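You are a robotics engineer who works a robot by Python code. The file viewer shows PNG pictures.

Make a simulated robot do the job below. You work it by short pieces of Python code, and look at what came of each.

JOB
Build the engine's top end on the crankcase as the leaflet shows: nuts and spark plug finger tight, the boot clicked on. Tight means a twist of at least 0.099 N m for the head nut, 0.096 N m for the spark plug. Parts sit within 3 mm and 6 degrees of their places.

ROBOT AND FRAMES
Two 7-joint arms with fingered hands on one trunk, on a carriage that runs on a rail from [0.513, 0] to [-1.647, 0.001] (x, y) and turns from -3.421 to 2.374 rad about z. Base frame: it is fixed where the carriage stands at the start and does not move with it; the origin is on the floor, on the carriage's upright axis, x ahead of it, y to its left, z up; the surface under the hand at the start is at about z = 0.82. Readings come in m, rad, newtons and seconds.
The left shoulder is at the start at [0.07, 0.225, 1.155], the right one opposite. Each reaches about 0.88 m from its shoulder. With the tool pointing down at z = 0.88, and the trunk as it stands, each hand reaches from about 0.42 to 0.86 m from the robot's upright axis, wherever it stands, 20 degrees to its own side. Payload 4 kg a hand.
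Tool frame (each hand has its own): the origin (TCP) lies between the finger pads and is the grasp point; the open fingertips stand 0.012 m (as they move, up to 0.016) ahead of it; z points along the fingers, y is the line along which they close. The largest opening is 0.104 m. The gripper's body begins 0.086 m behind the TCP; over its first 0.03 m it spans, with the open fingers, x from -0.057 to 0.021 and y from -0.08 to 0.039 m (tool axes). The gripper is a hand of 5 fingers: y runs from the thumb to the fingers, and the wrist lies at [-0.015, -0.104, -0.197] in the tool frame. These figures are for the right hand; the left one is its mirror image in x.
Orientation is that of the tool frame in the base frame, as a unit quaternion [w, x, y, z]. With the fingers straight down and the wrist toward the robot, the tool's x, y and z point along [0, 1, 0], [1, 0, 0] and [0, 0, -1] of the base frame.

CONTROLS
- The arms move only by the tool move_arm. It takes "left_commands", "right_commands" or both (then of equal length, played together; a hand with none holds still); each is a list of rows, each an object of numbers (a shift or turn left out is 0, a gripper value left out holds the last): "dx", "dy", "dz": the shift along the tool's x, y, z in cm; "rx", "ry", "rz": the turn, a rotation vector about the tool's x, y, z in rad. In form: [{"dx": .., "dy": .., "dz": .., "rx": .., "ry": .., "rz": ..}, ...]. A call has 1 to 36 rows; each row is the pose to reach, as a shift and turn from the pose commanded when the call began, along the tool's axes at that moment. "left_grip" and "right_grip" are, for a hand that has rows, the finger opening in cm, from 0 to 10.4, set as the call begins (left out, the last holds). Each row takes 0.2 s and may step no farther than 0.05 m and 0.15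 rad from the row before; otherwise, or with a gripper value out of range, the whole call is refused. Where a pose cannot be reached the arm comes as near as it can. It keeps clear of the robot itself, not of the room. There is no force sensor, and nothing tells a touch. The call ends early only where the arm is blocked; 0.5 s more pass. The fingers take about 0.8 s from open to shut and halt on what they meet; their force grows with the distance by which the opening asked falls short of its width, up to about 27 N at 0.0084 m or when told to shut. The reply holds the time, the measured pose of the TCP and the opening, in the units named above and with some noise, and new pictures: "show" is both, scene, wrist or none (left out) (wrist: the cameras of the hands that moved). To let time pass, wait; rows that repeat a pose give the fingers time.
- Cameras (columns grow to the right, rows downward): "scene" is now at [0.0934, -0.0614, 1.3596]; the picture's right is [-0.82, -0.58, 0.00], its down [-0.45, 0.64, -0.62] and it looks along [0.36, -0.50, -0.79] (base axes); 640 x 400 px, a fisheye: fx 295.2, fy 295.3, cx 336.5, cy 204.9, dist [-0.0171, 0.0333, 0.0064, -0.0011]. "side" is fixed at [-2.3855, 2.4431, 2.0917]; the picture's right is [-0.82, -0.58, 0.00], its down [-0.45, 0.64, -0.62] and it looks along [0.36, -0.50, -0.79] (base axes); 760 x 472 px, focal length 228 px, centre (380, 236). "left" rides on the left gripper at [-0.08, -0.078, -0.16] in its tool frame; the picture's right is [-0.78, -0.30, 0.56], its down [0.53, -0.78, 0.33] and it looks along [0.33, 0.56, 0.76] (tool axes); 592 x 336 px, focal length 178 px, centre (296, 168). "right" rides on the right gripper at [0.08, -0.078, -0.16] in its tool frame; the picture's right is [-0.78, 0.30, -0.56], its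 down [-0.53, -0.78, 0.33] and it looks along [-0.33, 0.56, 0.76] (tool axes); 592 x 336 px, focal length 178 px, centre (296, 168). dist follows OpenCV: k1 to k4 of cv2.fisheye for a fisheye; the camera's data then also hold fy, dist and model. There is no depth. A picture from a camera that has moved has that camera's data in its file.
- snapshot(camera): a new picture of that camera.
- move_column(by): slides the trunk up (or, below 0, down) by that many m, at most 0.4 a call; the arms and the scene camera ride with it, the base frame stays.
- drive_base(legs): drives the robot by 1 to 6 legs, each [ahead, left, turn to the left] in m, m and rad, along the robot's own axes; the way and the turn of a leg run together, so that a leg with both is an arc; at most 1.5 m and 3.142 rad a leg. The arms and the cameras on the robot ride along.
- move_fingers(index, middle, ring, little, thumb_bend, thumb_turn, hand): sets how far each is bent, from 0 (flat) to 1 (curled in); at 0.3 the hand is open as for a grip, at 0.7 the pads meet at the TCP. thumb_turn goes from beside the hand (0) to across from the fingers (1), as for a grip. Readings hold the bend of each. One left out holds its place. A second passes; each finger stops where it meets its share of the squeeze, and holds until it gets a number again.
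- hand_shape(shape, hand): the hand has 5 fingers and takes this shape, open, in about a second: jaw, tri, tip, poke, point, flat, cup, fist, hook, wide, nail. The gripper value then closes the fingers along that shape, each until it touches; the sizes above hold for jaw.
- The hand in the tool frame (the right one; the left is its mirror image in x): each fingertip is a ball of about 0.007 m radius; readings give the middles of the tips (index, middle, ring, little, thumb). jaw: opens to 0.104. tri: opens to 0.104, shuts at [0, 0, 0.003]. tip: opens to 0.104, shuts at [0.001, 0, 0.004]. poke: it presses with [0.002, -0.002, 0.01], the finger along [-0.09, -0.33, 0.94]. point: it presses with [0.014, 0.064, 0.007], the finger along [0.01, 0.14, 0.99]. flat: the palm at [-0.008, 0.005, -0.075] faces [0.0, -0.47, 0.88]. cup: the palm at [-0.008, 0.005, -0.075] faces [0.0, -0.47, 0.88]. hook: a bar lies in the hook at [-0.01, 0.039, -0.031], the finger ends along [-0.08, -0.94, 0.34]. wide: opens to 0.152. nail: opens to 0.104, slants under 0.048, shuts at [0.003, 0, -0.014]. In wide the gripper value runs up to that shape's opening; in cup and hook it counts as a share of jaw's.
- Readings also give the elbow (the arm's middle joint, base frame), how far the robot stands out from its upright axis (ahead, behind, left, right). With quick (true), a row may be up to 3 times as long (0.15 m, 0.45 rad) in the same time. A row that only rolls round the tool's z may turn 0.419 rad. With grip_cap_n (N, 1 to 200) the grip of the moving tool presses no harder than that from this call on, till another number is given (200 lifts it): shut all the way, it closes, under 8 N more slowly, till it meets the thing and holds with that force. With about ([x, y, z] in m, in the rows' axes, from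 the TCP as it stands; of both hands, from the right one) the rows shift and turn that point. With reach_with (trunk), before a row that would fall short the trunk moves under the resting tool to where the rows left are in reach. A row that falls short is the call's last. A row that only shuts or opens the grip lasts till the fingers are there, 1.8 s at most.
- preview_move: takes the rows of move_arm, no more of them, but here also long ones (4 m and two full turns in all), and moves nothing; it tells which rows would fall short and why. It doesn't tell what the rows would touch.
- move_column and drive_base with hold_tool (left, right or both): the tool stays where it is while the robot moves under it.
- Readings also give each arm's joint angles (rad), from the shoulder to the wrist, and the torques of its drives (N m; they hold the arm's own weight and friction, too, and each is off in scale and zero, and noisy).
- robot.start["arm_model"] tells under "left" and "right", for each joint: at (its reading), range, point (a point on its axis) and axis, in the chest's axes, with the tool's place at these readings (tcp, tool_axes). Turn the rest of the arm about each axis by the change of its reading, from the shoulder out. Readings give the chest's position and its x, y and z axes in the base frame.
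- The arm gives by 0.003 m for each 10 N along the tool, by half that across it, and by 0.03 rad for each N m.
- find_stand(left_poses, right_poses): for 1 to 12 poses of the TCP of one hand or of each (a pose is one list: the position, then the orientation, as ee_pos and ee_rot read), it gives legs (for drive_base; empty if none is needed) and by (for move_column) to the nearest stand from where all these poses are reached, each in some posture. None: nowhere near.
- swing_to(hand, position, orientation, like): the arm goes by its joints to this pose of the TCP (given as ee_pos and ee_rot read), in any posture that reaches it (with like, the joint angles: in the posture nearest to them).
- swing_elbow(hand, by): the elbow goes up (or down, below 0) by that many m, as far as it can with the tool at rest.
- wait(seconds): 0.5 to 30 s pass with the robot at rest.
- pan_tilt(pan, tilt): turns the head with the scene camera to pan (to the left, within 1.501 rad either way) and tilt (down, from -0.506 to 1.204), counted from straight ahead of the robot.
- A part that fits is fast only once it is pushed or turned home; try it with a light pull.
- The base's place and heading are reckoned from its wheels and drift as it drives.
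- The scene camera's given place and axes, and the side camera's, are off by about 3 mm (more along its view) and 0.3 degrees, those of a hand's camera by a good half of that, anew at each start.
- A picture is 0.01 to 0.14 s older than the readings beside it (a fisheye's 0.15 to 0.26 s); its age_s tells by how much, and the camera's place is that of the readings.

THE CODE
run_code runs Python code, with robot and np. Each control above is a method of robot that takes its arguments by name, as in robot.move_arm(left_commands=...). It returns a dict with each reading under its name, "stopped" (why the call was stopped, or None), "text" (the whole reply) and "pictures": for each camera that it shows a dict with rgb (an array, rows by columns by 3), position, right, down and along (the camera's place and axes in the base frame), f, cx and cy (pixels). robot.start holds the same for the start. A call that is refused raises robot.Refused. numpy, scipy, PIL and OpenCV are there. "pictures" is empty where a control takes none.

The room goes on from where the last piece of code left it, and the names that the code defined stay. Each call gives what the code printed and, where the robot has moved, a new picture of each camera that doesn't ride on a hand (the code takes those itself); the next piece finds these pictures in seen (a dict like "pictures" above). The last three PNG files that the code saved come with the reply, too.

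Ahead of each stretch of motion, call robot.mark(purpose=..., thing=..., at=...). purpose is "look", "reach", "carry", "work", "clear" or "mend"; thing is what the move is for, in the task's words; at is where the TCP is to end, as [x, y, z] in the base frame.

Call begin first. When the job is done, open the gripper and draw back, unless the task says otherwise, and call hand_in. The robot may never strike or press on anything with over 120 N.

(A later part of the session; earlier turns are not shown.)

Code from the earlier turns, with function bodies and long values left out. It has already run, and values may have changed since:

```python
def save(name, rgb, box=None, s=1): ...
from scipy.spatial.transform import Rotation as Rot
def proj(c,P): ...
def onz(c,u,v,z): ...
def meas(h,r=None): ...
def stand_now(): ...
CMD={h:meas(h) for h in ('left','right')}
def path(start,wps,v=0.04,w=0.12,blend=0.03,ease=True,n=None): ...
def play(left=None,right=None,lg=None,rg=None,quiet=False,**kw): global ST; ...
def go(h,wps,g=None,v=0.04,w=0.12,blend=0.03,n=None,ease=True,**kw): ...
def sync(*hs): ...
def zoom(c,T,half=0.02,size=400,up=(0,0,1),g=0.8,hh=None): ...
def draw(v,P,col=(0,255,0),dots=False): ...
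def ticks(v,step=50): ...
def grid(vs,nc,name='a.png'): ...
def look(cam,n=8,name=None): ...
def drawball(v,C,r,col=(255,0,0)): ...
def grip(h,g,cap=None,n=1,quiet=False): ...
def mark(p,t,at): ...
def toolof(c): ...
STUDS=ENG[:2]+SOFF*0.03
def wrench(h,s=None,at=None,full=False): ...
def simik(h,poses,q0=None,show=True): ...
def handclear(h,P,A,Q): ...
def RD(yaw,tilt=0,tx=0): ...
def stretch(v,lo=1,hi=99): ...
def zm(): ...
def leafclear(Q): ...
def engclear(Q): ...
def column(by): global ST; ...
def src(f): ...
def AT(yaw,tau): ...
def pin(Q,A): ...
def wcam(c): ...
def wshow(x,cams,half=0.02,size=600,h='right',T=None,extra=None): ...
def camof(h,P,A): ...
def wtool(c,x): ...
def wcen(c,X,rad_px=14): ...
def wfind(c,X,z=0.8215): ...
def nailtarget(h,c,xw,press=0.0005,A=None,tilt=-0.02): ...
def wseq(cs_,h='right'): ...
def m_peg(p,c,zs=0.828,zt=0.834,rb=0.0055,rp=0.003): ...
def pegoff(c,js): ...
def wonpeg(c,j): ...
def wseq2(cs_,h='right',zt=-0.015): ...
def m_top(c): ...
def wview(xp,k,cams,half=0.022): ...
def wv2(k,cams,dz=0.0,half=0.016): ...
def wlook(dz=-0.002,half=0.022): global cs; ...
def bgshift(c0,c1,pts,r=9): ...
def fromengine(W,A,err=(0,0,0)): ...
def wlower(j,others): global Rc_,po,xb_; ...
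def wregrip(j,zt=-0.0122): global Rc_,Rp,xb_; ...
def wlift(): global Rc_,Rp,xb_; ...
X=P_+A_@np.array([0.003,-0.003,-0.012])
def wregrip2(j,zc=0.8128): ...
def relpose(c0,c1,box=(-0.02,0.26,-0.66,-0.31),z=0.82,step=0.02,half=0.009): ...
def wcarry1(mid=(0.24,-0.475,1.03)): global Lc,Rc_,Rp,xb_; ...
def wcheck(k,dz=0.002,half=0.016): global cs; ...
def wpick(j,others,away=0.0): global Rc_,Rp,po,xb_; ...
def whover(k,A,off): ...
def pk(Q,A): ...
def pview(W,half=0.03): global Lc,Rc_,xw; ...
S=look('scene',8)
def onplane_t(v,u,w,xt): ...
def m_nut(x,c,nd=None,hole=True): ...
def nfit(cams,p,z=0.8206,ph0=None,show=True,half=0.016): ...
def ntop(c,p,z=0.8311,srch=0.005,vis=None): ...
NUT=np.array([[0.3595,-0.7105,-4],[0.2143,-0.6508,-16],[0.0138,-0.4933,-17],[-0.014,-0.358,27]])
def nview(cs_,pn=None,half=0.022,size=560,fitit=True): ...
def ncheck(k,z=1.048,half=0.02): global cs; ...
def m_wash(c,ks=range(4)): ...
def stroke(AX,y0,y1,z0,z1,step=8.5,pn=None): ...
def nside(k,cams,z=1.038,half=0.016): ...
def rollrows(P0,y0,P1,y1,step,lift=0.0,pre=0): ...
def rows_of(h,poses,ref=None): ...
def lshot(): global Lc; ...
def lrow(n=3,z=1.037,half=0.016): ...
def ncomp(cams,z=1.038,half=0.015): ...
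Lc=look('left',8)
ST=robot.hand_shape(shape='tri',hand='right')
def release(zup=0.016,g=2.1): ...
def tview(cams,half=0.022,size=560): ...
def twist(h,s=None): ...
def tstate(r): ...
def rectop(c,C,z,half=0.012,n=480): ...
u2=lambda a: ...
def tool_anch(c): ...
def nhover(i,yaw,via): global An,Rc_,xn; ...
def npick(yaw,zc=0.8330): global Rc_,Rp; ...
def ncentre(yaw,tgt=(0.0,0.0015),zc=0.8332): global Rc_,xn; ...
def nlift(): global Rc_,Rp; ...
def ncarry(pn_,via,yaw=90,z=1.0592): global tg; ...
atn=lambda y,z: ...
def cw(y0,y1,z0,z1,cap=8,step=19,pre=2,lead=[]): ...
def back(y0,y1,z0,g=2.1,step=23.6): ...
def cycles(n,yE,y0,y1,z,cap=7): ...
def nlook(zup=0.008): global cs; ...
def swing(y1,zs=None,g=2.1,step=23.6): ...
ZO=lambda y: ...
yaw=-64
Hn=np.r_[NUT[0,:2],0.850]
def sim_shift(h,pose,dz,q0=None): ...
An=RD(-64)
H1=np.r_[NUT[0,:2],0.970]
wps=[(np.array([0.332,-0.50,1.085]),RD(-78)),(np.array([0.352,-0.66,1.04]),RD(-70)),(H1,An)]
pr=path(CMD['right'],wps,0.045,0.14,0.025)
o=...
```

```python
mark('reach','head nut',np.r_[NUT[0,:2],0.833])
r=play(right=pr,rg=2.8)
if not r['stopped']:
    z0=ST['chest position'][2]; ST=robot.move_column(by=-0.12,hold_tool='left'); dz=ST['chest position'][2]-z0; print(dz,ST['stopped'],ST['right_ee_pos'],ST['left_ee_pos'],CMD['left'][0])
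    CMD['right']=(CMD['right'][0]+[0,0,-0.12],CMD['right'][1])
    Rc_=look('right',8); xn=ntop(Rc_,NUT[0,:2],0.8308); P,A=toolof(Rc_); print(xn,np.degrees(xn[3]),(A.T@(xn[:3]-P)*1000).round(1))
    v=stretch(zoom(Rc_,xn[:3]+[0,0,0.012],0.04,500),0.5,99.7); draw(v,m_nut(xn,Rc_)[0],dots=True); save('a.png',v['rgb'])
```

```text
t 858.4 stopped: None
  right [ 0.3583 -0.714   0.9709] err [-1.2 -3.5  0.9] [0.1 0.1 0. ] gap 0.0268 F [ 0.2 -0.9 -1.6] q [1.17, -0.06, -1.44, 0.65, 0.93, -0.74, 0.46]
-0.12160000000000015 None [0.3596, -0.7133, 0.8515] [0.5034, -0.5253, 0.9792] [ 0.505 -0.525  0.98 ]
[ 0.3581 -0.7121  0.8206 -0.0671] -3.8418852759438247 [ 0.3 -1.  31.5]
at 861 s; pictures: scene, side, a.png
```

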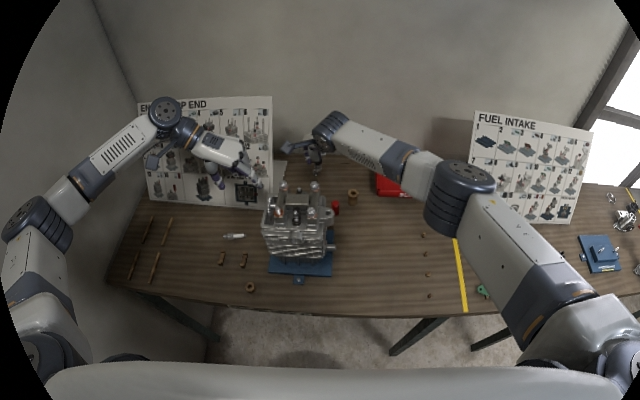

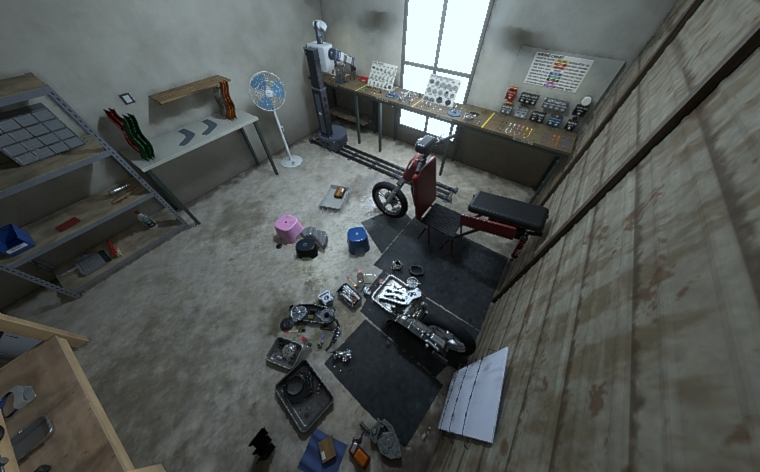

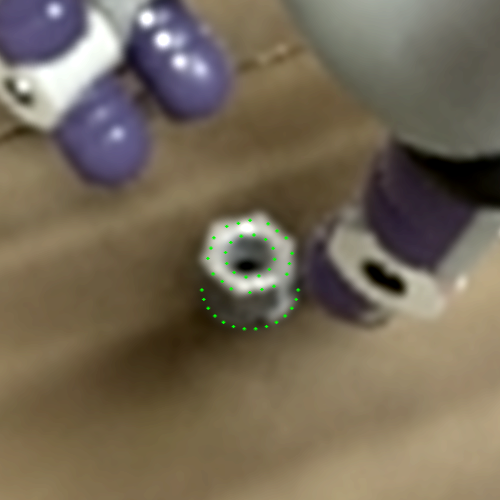

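```python
k=0
e=ncentre(-64,tgt=(0.0003,0.0008),zc=0.8330)
v=stretch(zoom(Rc_,xn[:3],0.03,600),0.5,99.7); draw(v,m_nut(xn,Rc_)[0],dots=True); save('a.png',v['rgb'])
print(ST['right_ee_pos'],wrench('right').round(1),ST['right_fingertips'])
```

```text
t 861.6 stopped: None
  right [ 0.3581 -0.7107  0.835 ] err [-0.6 -1.8  2. ] [-0.1  0.2 -0.1] gap 0.0268 F [ 0.1 -0.4 -0.7] q [1.15, -0.08, -1.45, 0.61, 0.93, -0.71, 0.45]
nut in tool [ 0.9  0.  13.3] 62
[0.3581, -0.7107, 0.835] [ 0.1 -0.4 -0.7] [[0.0084, 0.0211, 0.0038], [-0.0096, 0.0215, 0.0045], [-0.0243, -0.0076, -0.0567], [-0.0351, -0.0078, -0.0617], [0.0002, -0.0219, 0.0033]]
at 862 s; pictures: scene, side, a.png
```

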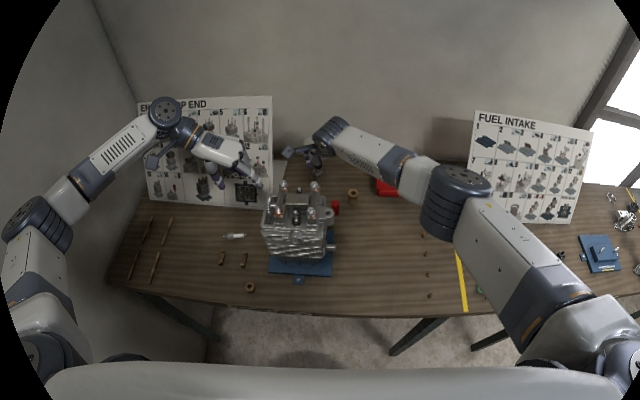

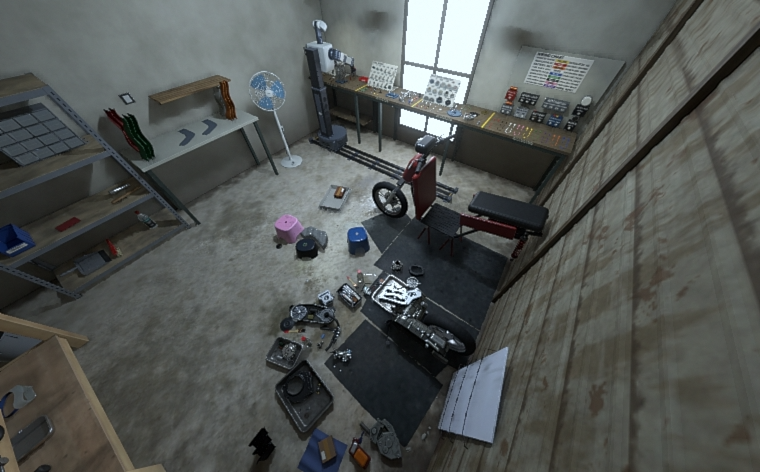

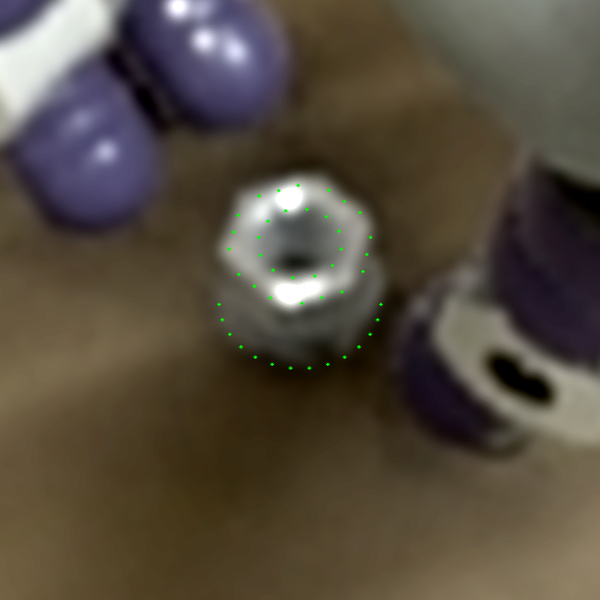

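```python
P0,Ac=CMD['right']; r=play(right=[(P0+[0,0,-0.0014],Ac)])
r=grip('right',0,cap=4); Rp=look('right',6); print(wrench('right').round(1)); nview([Rp],np.array([-0.0004,0.0,0.0135]))
```

```text
t 862.1 stopped: None
  right [ 0.3572 -0.7122  0.8329] err [-1.5 -3.3  1.3] [-0.1  0.2 -0.2] gap 0.0268 F [ 0.5 -0.5 -1. ] q [1.15, -0.08, -1.45, 0.6, 0.93, -0.7, 0.44]
t 863.5 stopped: None
  right [ 0.3573 -0.7121  0.8333] err [-1.4 -3.2  1.7] [-0.1  0.3 -0.1] gap 0.0061 F [-0.3  0.  -0.8] q [1.15, -0.08, -1.45, 0.6, 0.93, -0.7, 0.44]
   tips [[0.0091, 0.0085, 0.0045], [-0.0093, 0.0089, 0.0043], [-0.0253, -0.0075, -0.0578], [-0.0358, -0.0076, -0.0632], [-0.0003, -0.0144, 0.0034]]
[-0.3  0.  -0.8]
R851 863.5 nut in tool [ 0.3 -1.  13.5] hex-yaw 10 tips [[9.1, 8.5, 4.5], [-9.3, 8.9, 4.3], [-0.3, -14.4, 3.4]]
at 863 s; pictures: scene, side, a.png
```

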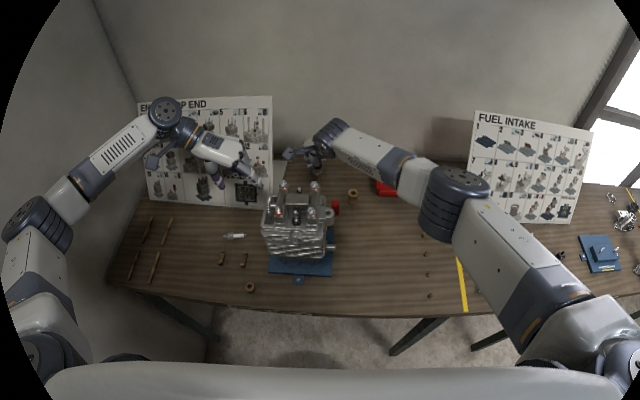

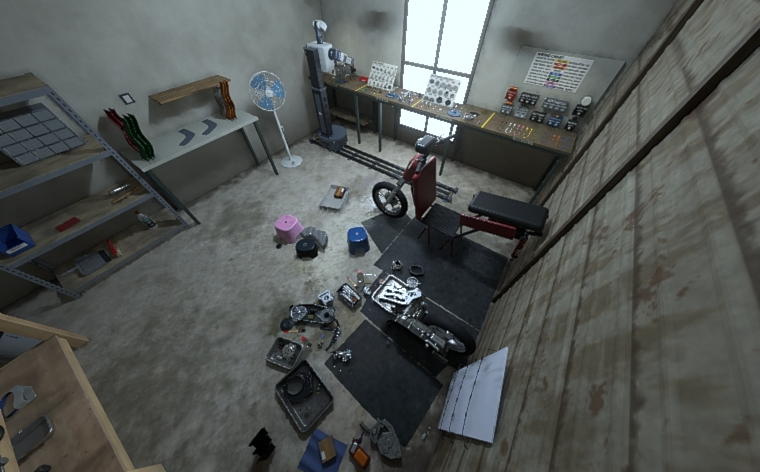

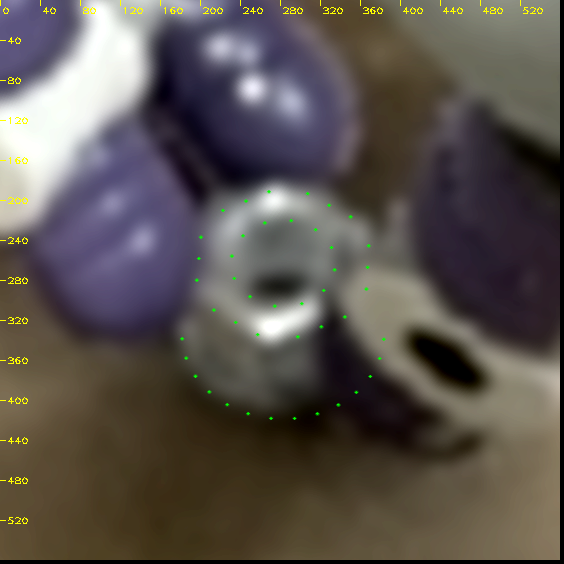

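```python
P0,Ac=CMD['right']; mark('carry','head nut',np.r_[STUDS[k],1.05])
r=play(right=[(P0+[0,0,0.003],Ac),(P0+[0,0,0.009],Ac),(P0+[0,0,0.022],Ac)],grip_cap_n=3)
Rc_=look('right',5); o=nview([Rp,Rc_],np.array([-0.0004,-0.001,0.0135])); 
tp=np.array(ST['right_fingertips'])[[0,1,4]]
if tp[0,1]-tp[2,1]>0.019 and np.linalg.norm(o[:2])<0.004:
    import shutil; shutil.copy('a.png','b.png')
    ST=robot.move_column(by=0.12,hold_tool='left'); CMD['right']=(CMD['right'][0]+[0,0,0.12],CMD['right'][1]); print(ST['stopped'],ST['chest position'],ST['right_ee_pos'],CMD['right'][0])
    pn=np.array([0.0,-0.0008])
    vs=ncarry(pn,[(np.array([0.352,-0.665,1.05]),RD(-45)),(np.array([0.36,-0.54,1.095]),RD(20))],z=1.060)
```

```text
t 864.6 stopped: None
  right [ 0.3596 -0.7138  0.8547] err [ 0.9 -4.9  1.1] [-0.1  0.3 -0.2] gap 0.0056 F [ 0.1  0.1 -0. ] q [1.17, -0.06, -1.44, 0.66, 0.92, -0.75, 0.47]
R851 863.5 nut in tool [ 0.2 -0.9 13.5] hex-yaw 10 tips [[9.1, 8.5, 4.5], [-9.3, 8.9, 4.3], [-0.3, -14.4, 3.4]]
R852 864.6 nut in tool [-0.3 -1.2 13.5] hex-yaw 11 tips [[9.1, 8.5, 4.5], [-8.6, 9.5, 4.7], [-0.3, -14.4, 3.4]]
None [0.2694, 0.0005, 1.3758] [0.3594, -0.7126, 0.9746] [ 0.3587 -0.7089  0.9736]
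21 [ 1.19 -0.09 -1.46  0.82  0.95 -1.77 -1.87] [ 1.26  0.24 -1.31  1.22  1.85 -0.78  0.46]
t 871.9 stopped: None
  right [ 0.3893 -0.4239  1.061 ] err [ 0.9 -4.7  1. ] [-0.1  0.1  0.1] gap 0.0 F [-0.1  0.7 -0.5] q [1.31, -0.09, -1.56, 1.09, 1.93, -1.71, -1.9]
[[8.7, 2.8, 3.4], [-7.7, 2.8, 3.6], [0.2, -5.9, 3.6]]
right right [ 0.73 -0.69  0.  ] px/mm 20.0
left right [ 0.12  0.99 -0.  ] px/mm 20.0
at 872 s; pictures: scene, side, b.png, a.png
```

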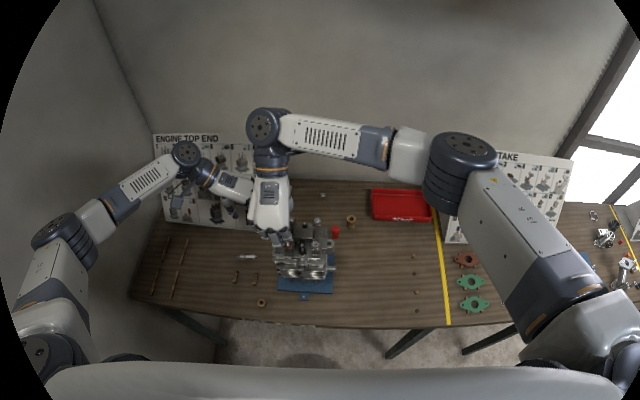

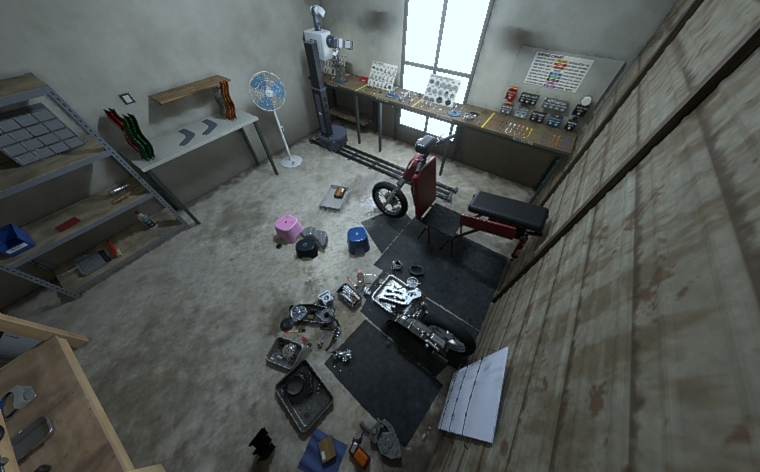

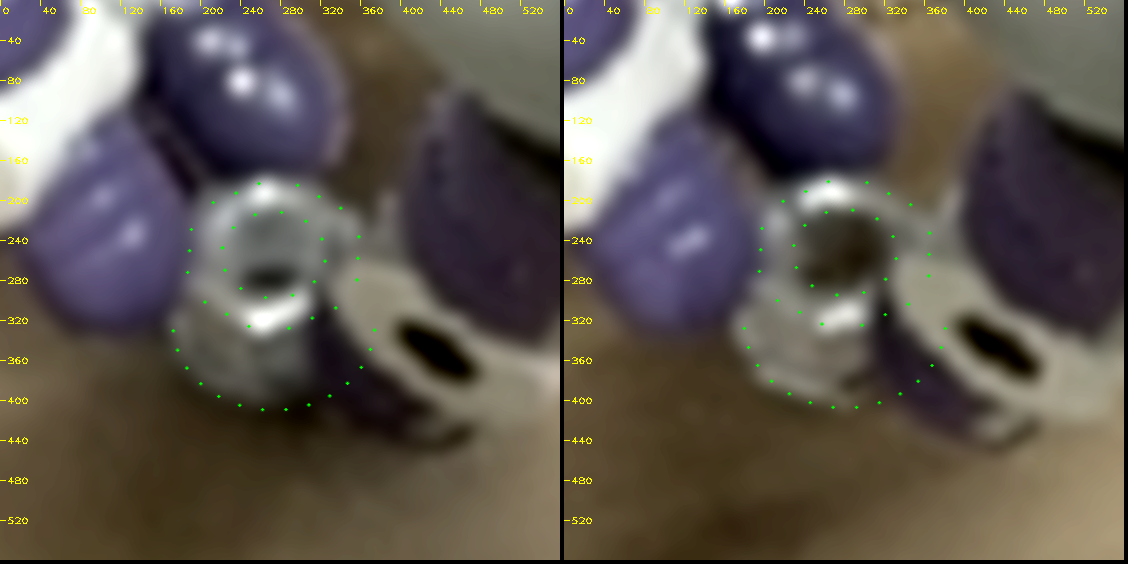

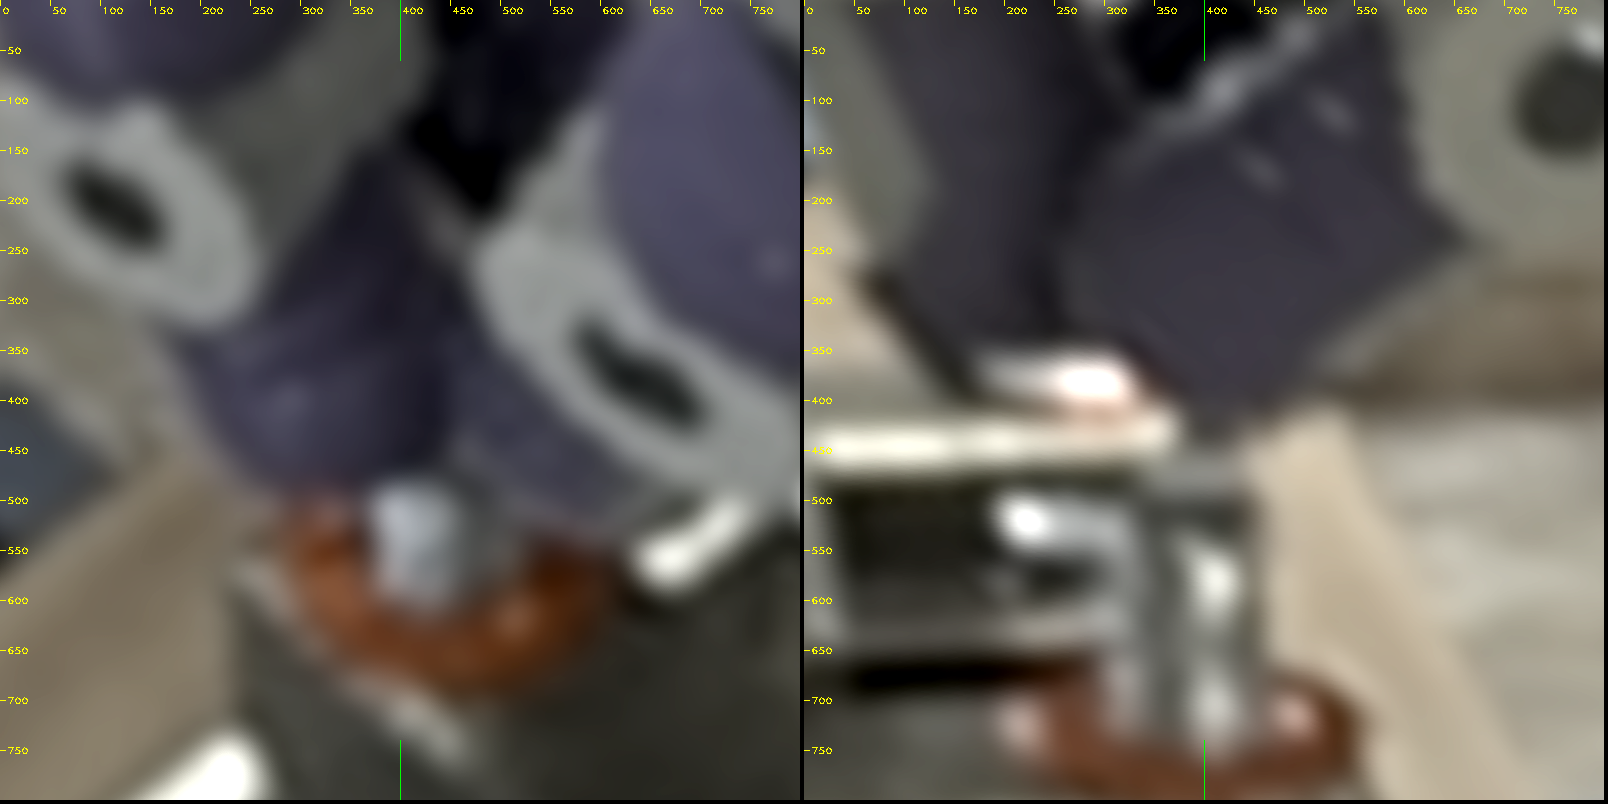

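```python
S=look('scene',12); X=onz(S,(323,196),0.826); print(X)
vs=[stretch(zoom(S,X,0.06,600),0.5,99.8)]
for c in (Lc,Rc_):
    uv=proj(c,X); print(c['cam'],uv); vs.append(stretch(zoom(c,X,0.06,600),0.5,99.8))
grid(vs,3,'a.png')
```

```text
Traceback (most recent call last):
  File "code481", line 1, in <module>
    S=look('scene',12); X=onz(S,(323,196),0.826); print(X)
                          ~~~^^^^^^^^^^^^^^^^^^^
TypeError: onz() missing 1 required positional argument: 'z'
at 872 s; pictures: none, as the robot has not moved
```

```python
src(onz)
X=onz(S,323,196,0.826); print(X)
vs=[stretch(zoom(S,X,0.06,600),0.5,99.8)]
for c in (Lc,Rc_):
    uv=proj(c,X); print(c['cam'],uv); vs.append(stretch(zoom(c,X,0.06,600),0.5,99.8))
grid(vs,3,'a.png')
```

```text
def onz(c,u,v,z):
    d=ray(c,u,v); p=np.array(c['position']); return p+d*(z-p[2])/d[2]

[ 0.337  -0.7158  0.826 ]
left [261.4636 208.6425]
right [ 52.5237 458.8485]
at 872 s; pictures: a.png
```

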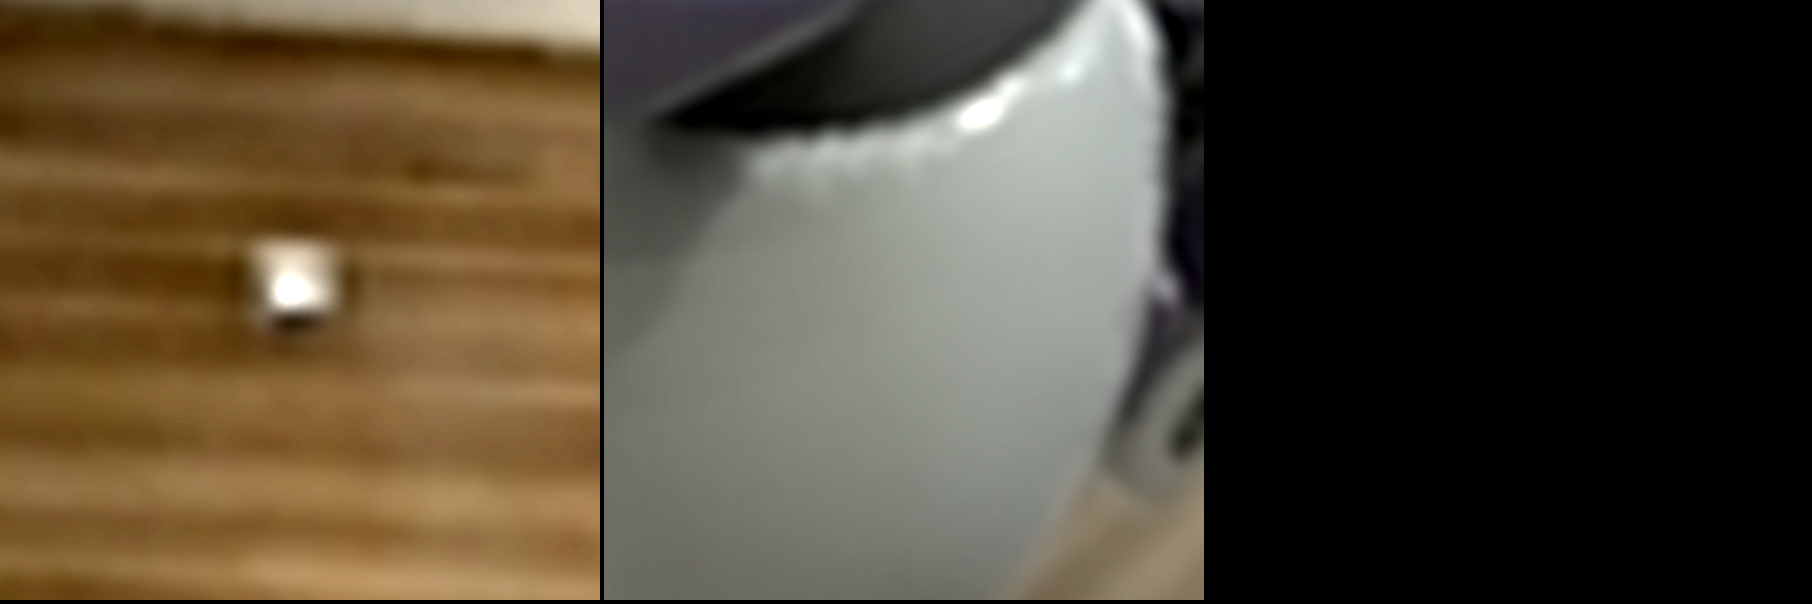

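```python
Rc_=look('right',10); P,A=toolof(Rc_); print(P,CMD['right'][0],Rot.from_matrix(CMD['right'][1].T@A).as_rotvec())
CMD['right']=(CMD['right'][0]+[0.0006,-0.0042,0.0004],CMD['right'][1])
NUT[0,:2]=[0.3385,-0.718]
An=RD(-64); H1=np.r_[NUT[0,:2]+[0,0.002],0.975]; P0,Ac=CMD['right']
wps=[(P0+[-0.005,-0.02,0.03],RD(80)),(np.array([0.35,-0.56,1.095]),RD(10)),(np.array([0.34,-0.665,1.045]),RD(-45)),(H1,An)]
pr=path(CMD['right'],wps,0.045,0.14,0.025); o=simik('right',pr+[(H1-[0,0,0.022],An)],show=False); print(len(pr),o[:,:7].min(0).round(2),o[:,:7].max(0).round(2),o[-1].round(2))
mark('mend','head nut',np.r_[NUT[0,:2],0.855]); r=play(right=pr,rg=3.2)
if not r['stopped']:
    Ra=look('right',8)
    z0=ST['chest position'][2]; ST=robot.move_column(by=-0.12,hold_tool='left'); print(ST['stopped'],ST['right_ee_pos'],ST['left_ee_pos'])
    CMD['right']=(CMD['right'][0]+[0,0,-0.12],CMD['right'][1])
    Rc_=look('right',12); vs=[stretch(zoom(c,np.r_[NUT[0,:2],0.827],0.025,700),0.5,99.7) for c in (Ra,Rc_)]; [ticks(v,50) for v in vs]; grid(vs,2,'a.png')
```

```text
[ 0.3887 -0.4249  1.0631] [ 0.3884 -0.4192  1.06  ] [ 0.0007  0.0028 -0.0013]
21 [ 1.23 -0.07 -1.72  0.64  1.15 -1.69 -1.85] [ 1.38  0.28 -1.45  1.24  1.97 -0.62  0.54] [ 1.23 -0.03 -1.72  0.64  1.17 -0.62  0.49  0.09 -0.4   1.26]
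t 876.7 stopped: None
  right [ 0.3382 -0.7122  0.9758] err [-0.3  3.8  0.8] [0.2 0.2 0. ] gap 0.032 F [-0.6  0.2  0.3] q [1.28, 0.02, -1.74, 0.76, 1.15, -0.66, 0.57]
None [0.3371, -0.7122, 0.8572] [0.503, -0.5239, 0.9801]
at 879 s; pictures: scene, side, a.png
```

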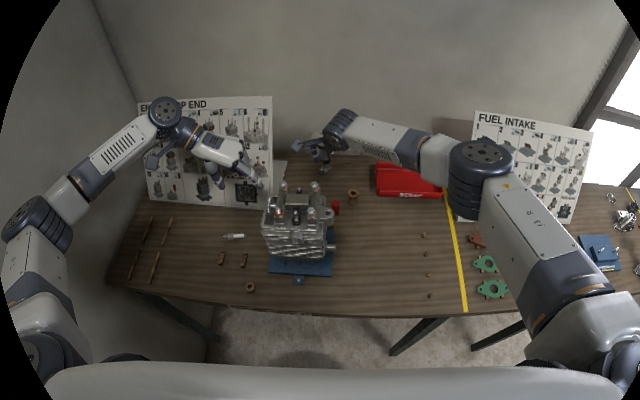

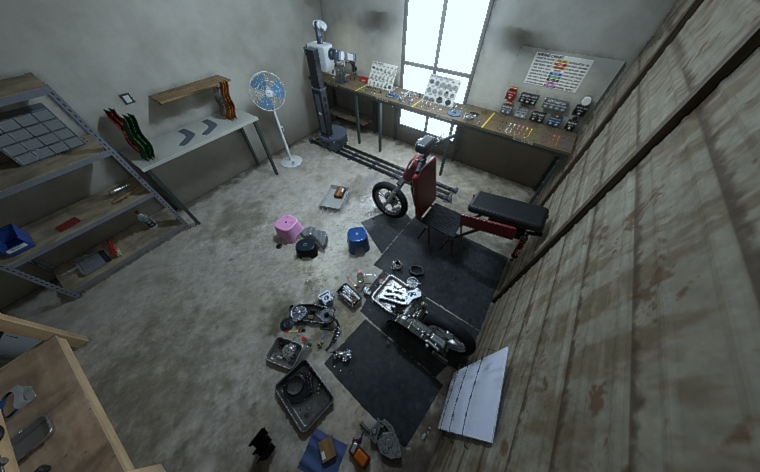

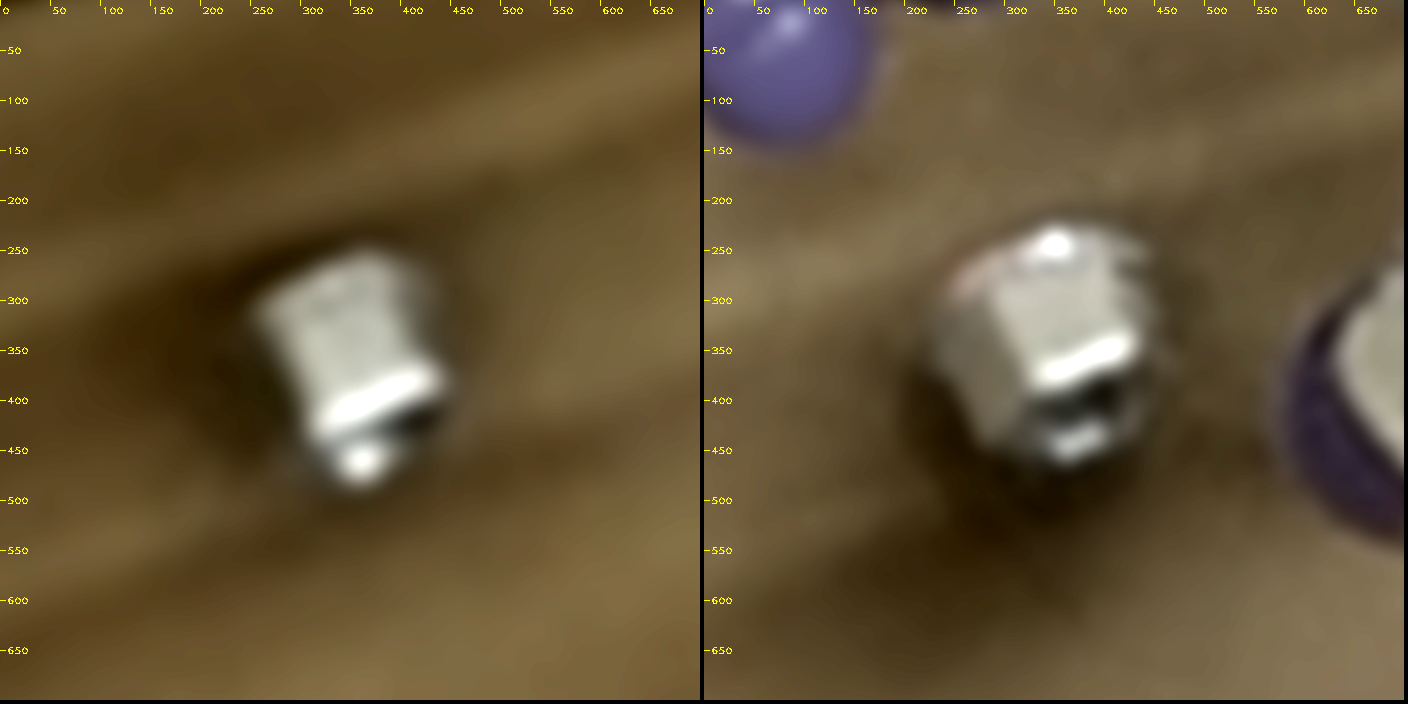

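```python
def lnut(x):
    # x: flange-face centre x,y, azimuth of axis (flange->top), tilt(deg, top lower), roll
    az,tl,ro=np.radians(x[2:5]); a=np.array([np.cos(az)*np.cos(tl),np.sin(az)*np.cos(tl),-np.sin(tl)]); e1=np.array([-np.sin(az),np.cos(az),0]); e2=np.cross(a,e1)
    C=np.array([x[0],x[1],0.8206+0.0081*np.cos(tl)+0.0016*np.sin(tl)])
    t=np.radians(np.arange(7)*60)+ro; hx=0.0075*(np.cos(t)[:,None]*e1+np.sin(t)[:,None]*e2)
    tt=np.linspace(0,2*np.pi,40); cc=np.cos(tt)[:,None]*e1+np.sin(tt)[:,None]*e2
    L=[C+0.0081*cc,C+a*0.0102+hx,C+a*0.0102+0.0036*cc]+[np.array([C+a*0.0016+h_,C+a*0.0102+h_]) for h_ in hx[:6] if h_[2]>-0.002]
    return C,a,L
def lview(x,cs_):
    vs=[]
    for c in cs_:
        C,a,L=lnut(x); v=stretch(zoom(c,C+a*0.005,0.02,600),0.5,99.7); v0=dict(v); v0['rgb']=v['rgb'].copy(); ticks(v0,50)
        for l_ in L: draw(v,l_)
        vs+=[v0,v]
    grid(vs,2,'a.png')
xl=np.array([0.3385,-0.7235,93,10,0]); lview(xl,[Ra,Rc_]); print(toolof(Rc_)[0],toolof(Ra)[0],CMD['right'][0])
```

```text
[ 0.3361 -0.7122  0.8579] [ 0.3371 -0.7117  0.9752] [ 0.3385 -0.716   0.855 ]
at 879 s; pictures: a.png
```

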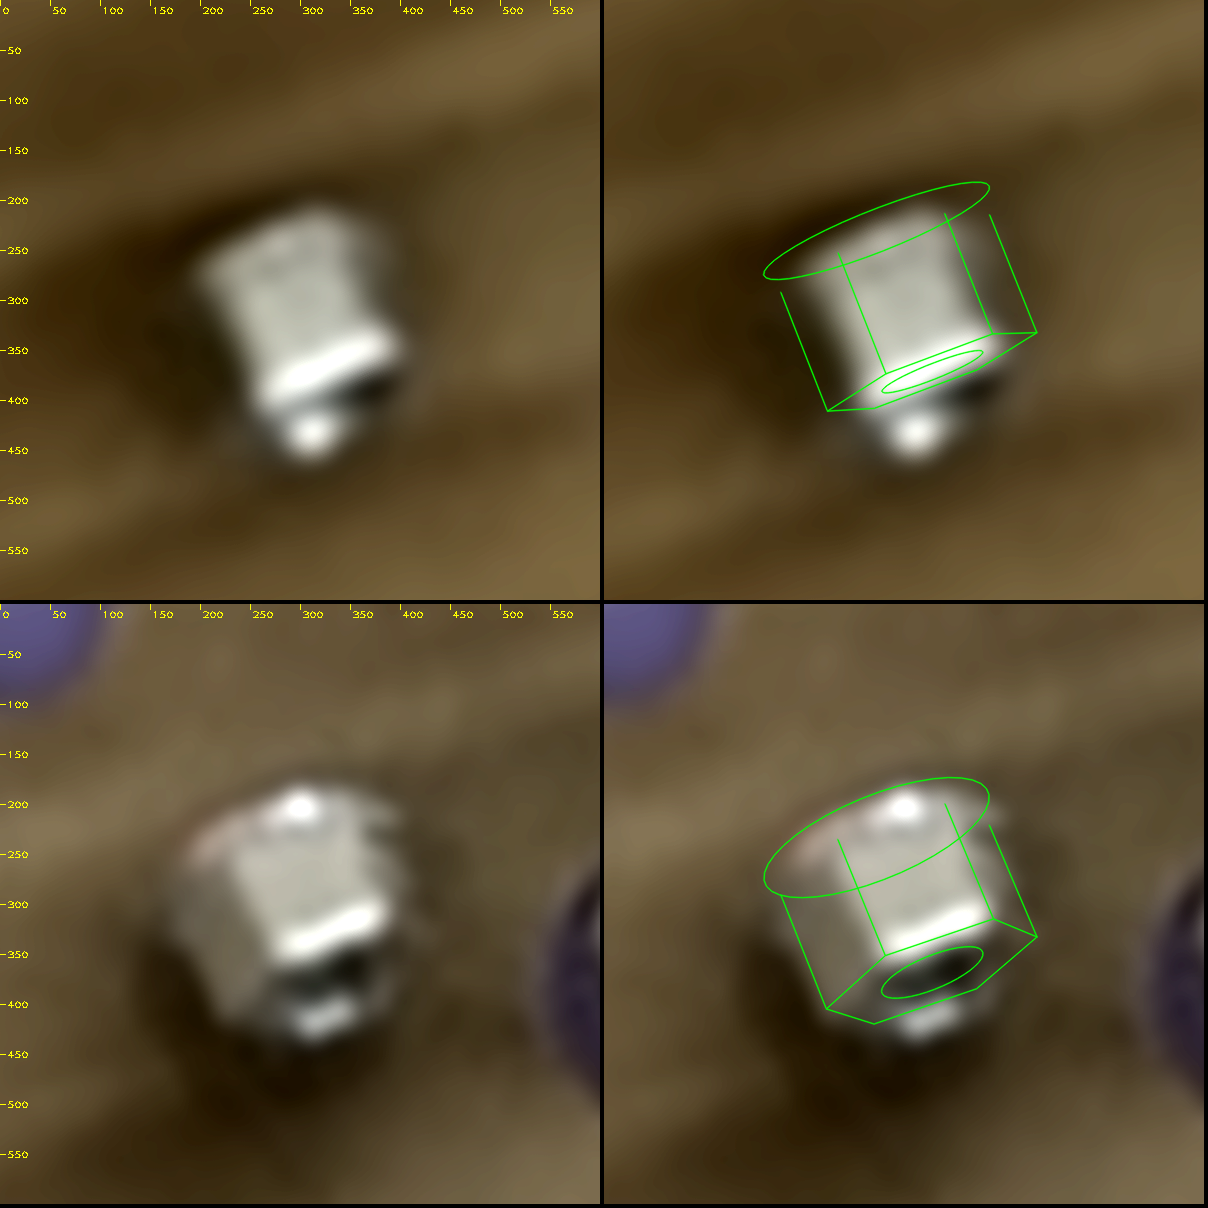

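```python
CMD['right']=(np.array([0.3369,-0.7122,0.8570]),CMD['right'][1])
Qn=np.array([0.3385,-0.7176,0.8280]); At=AT(3,38); hov=pin(Qn+[0,0.006,0.03],At)
pr=path(CMD['right'],[hov],0.04,0.14); o=simik('right',pr+[pin(Qn,At)],show=False); print(len(pr),o[:,:7].min(0).round(2),o[:,:7].max(0).round(2),o[-1].round(2))
P,A=pin(Qn,At); print('cam',P+A@[0.08,-0.078,-0.16],'wrist',P+A@[-0.015,-0.104,-0.197])
mark('mend','head nut',P); r=play(right=pr)
if not r['stopped']:
    ST=robot.hand_shape(shape='tip',hand='right'); print(ST['stopped'],ST['right_fingertips'])
```

```text
11 [ 1.17  0.04 -1.96  0.79  1.09 -0.64 -1.38] [ 1.34  0.18 -1.71  0.97  1.79 -0.22  0.55] [ 1.17  0.13 -1.71  0.82  1.79 -0.3  -1.38  0.03 -0.39  1.12]
cam [ 0.252  -0.5582  0.9076] wrist [ 0.2288 -0.6116  0.9952]
t 881.6 stopped: None
  right [ 0.3386 -0.7102  0.8606] err [ 0.2 -0.8 -0.2] [0.  0.1 0.3] gap 0.032 F [-0.6  0.8  0.2] q [1.26, 0.18, -1.79, 0.95, 1.69, -0.29, -1.18]
None [[0.0014, 0.0589, 0.0025], [-0.0087, -0.0028, -0.0435], [-0.0248, -0.0069, -0.0563], [-0.0367, -0.0075, -0.0619], [0.0, -0.0575, 0.0023]]
at 883 s; pictures: scene, side
```

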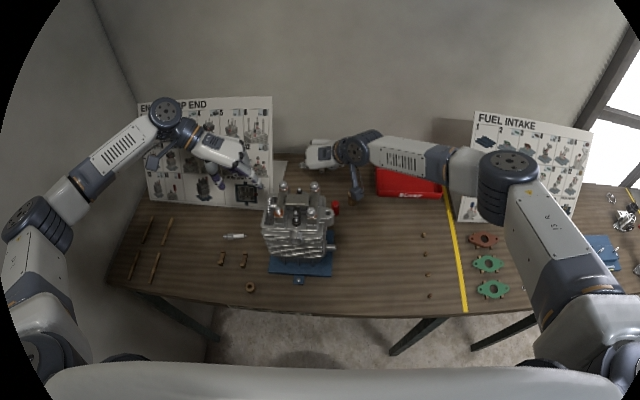

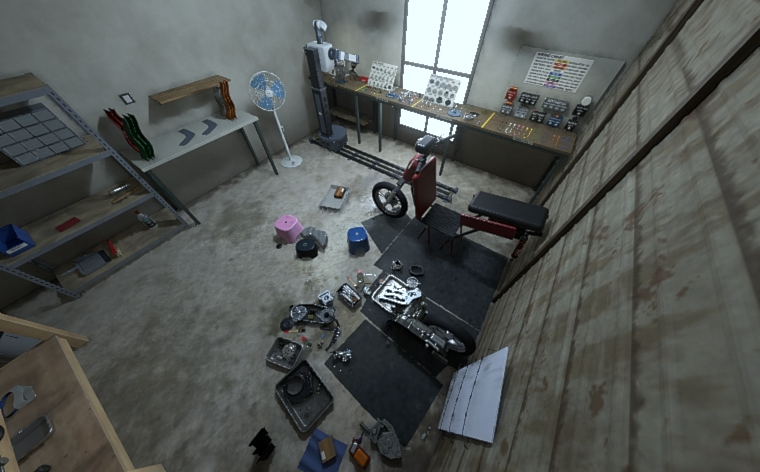

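```python
r=go('right',[pin(Qn+[0,0,0.005],At)],g=2.7,n=5)
Rc_=look('right',10); P,A=toolof(Rc_); print(P+A@[0,0,0.0035],ST['right_fingertips'])
v=stretch(zoom(Rc_,Qn,0.03,800),0.5,99.7); ticks(v,50); xl=np.array([0.3388,-0.7232,93,2,0])
for l_ in lnut(xl)[2]: draw(v,l_)
Pa,Aa=tool_anch(Rc_)
for t in np.array(ST['right_fingertips'])[[0,4]]: drawball(v,Pa+Aa@t,0.007); print(Pa+Aa@t)
save('a.png',v['rgb'])
```

```text
t 886.1 stopped: None
  right [ 0.3402 -0.715   0.836 ] err [1.8 0.4 0.2] [0.  0.1 0.2] gap 0.0339 F [-0.3  0.3  0.3] q [1.17, 0.14, -1.69, 0.83, 1.76, -0.32, -1.37]
[ 0.3396 -0.7171  0.834 ] [[-0.0007, 0.0209, 0.0027], [-0.0089, -0.0036, -0.0494], [-0.0252, -0.007, -0.0571], [-0.0376, -0.0081, -0.0637], [0.0001, -0.0235, 0.0019]]
[ 0.3617 -0.7187  0.8345]
[ 0.3173 -0.72    0.8346]
at 886 s; pictures: scene, side, a.png
```

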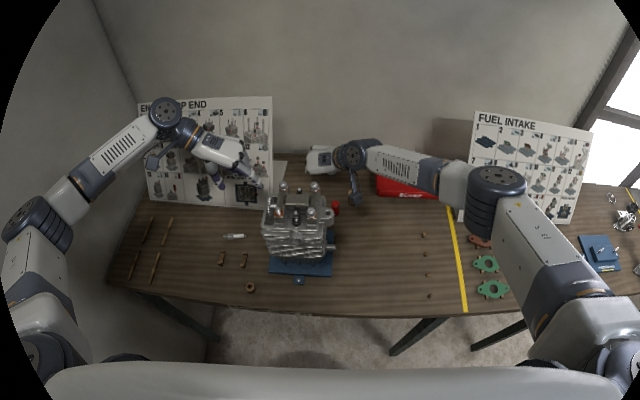

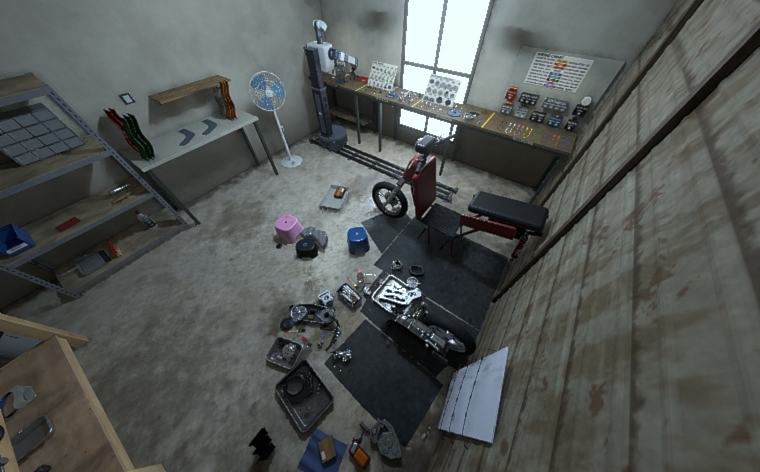

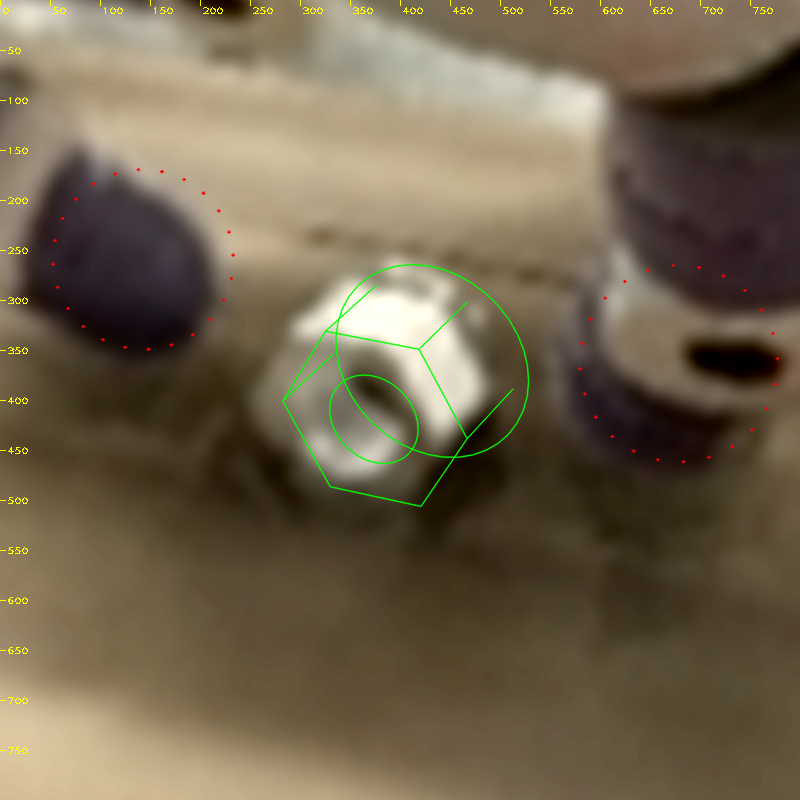

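```python
P0,Ac=CMD['right']; r=play(right=[(P0+[0,0,-0.003],Ac),(P0+[0,0,-0.0056],Ac)]); R0=look('right',6)
r=grip('right',0,cap=4); Rc_=look('right',10); print(wrench('right').round(1))
vs=[stretch(zoom(c,Qn,0.03,700),0.5,99.7) for c in (R0,Rc_)]; [ticks(v,50) for v in vs]; grid(vs,2,'a.png')
```

```text
t 887.2 stopped: None
  right [ 0.3392 -0.7148  0.8312] err [0.8 0.6 1. ] [-0.1 -0.1  0.2] gap 0.0293 F [-0.5 -0.1 -3.3] q [1.16, 0.13, -1.68, 0.81, 1.77, -0.32, -1.4]
t 887.9 stopped: None
  right [ 0.3396 -0.7148  0.8311] err [1.2 0.6 0.9] [ 0.  -0.3  0.2] gap 0.0275 F [-0.6 -0.3 -3.4] q [1.16, 0.13, -1.67, 0.81, 1.77, -0.32, -1.4]
   tips [[0.0009, 0.0167, 0.0027], [-0.009, -0.0042, -0.0518], [-0.0249, -0.0066, -0.0603], [-0.0357, -0.0076, -0.0652], [0.0004, -0.015, 0.0016]]
[-0.6 -0.3 -3.4]
at 888 s; pictures: scene, side, a.png
```

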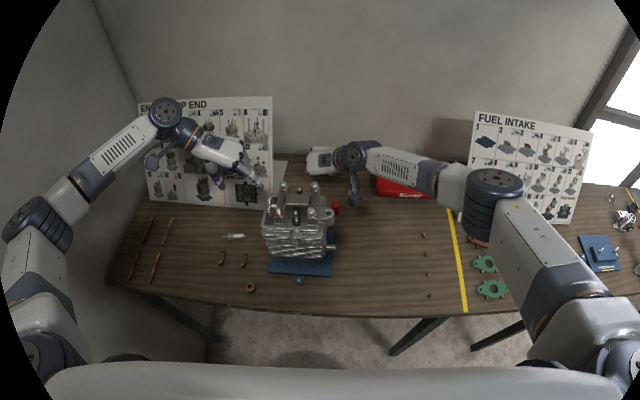

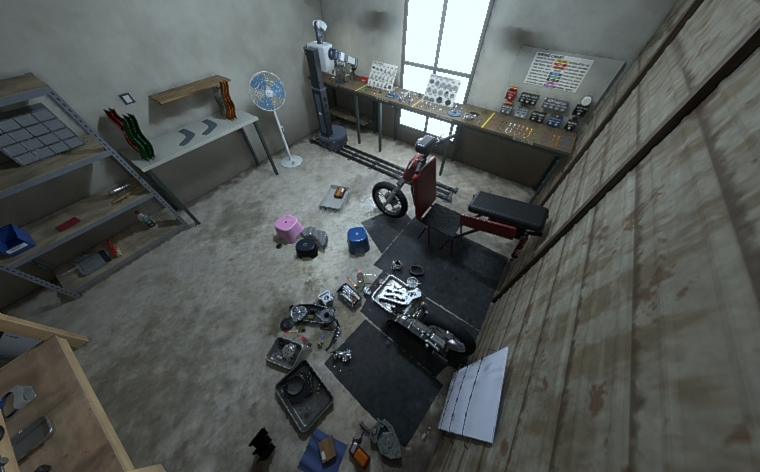

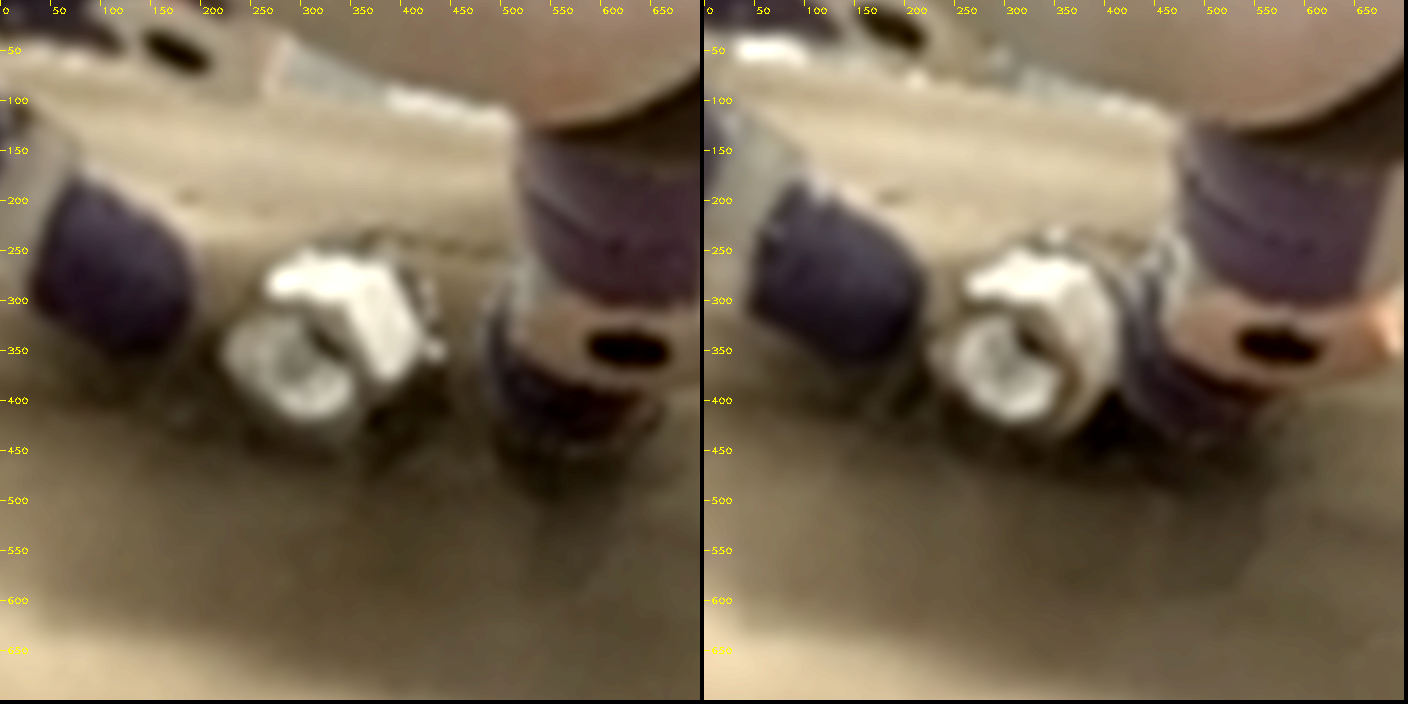

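```python
P0,Ac=CMD['right']; r=play(right=[(P0+[0,0,0.0012],Ac)]*3,rg=0,grip_cap_n=5); print(r['right_fingertips'][0],r['right_fingertips'][4])
R0=Rc_; Rc_=look('right',10); vs=[stretch(zoom(c,Qn,0.03,700),0.5,99.7) for c in (R0,Rc_)]; [ticks(v,50) for v in vs]; grid(vs,2,'a.png')
```

```text
t 889.1 stopped: None
  right [ 0.3392 -0.7144  0.8312] err [ 0.8  1.  -0.2] [-0.  -0.2  0.2] gap 0.0179 F [-1.  -0.  -3.2] q [1.16, 0.13, -1.67, 0.81, 1.77, -0.32, -1.4]
[0.0007, 0.0131, 0.0034] [0.0004, -0.0129, 0.002]
at 889 s; pictures: scene, side, a.png
```

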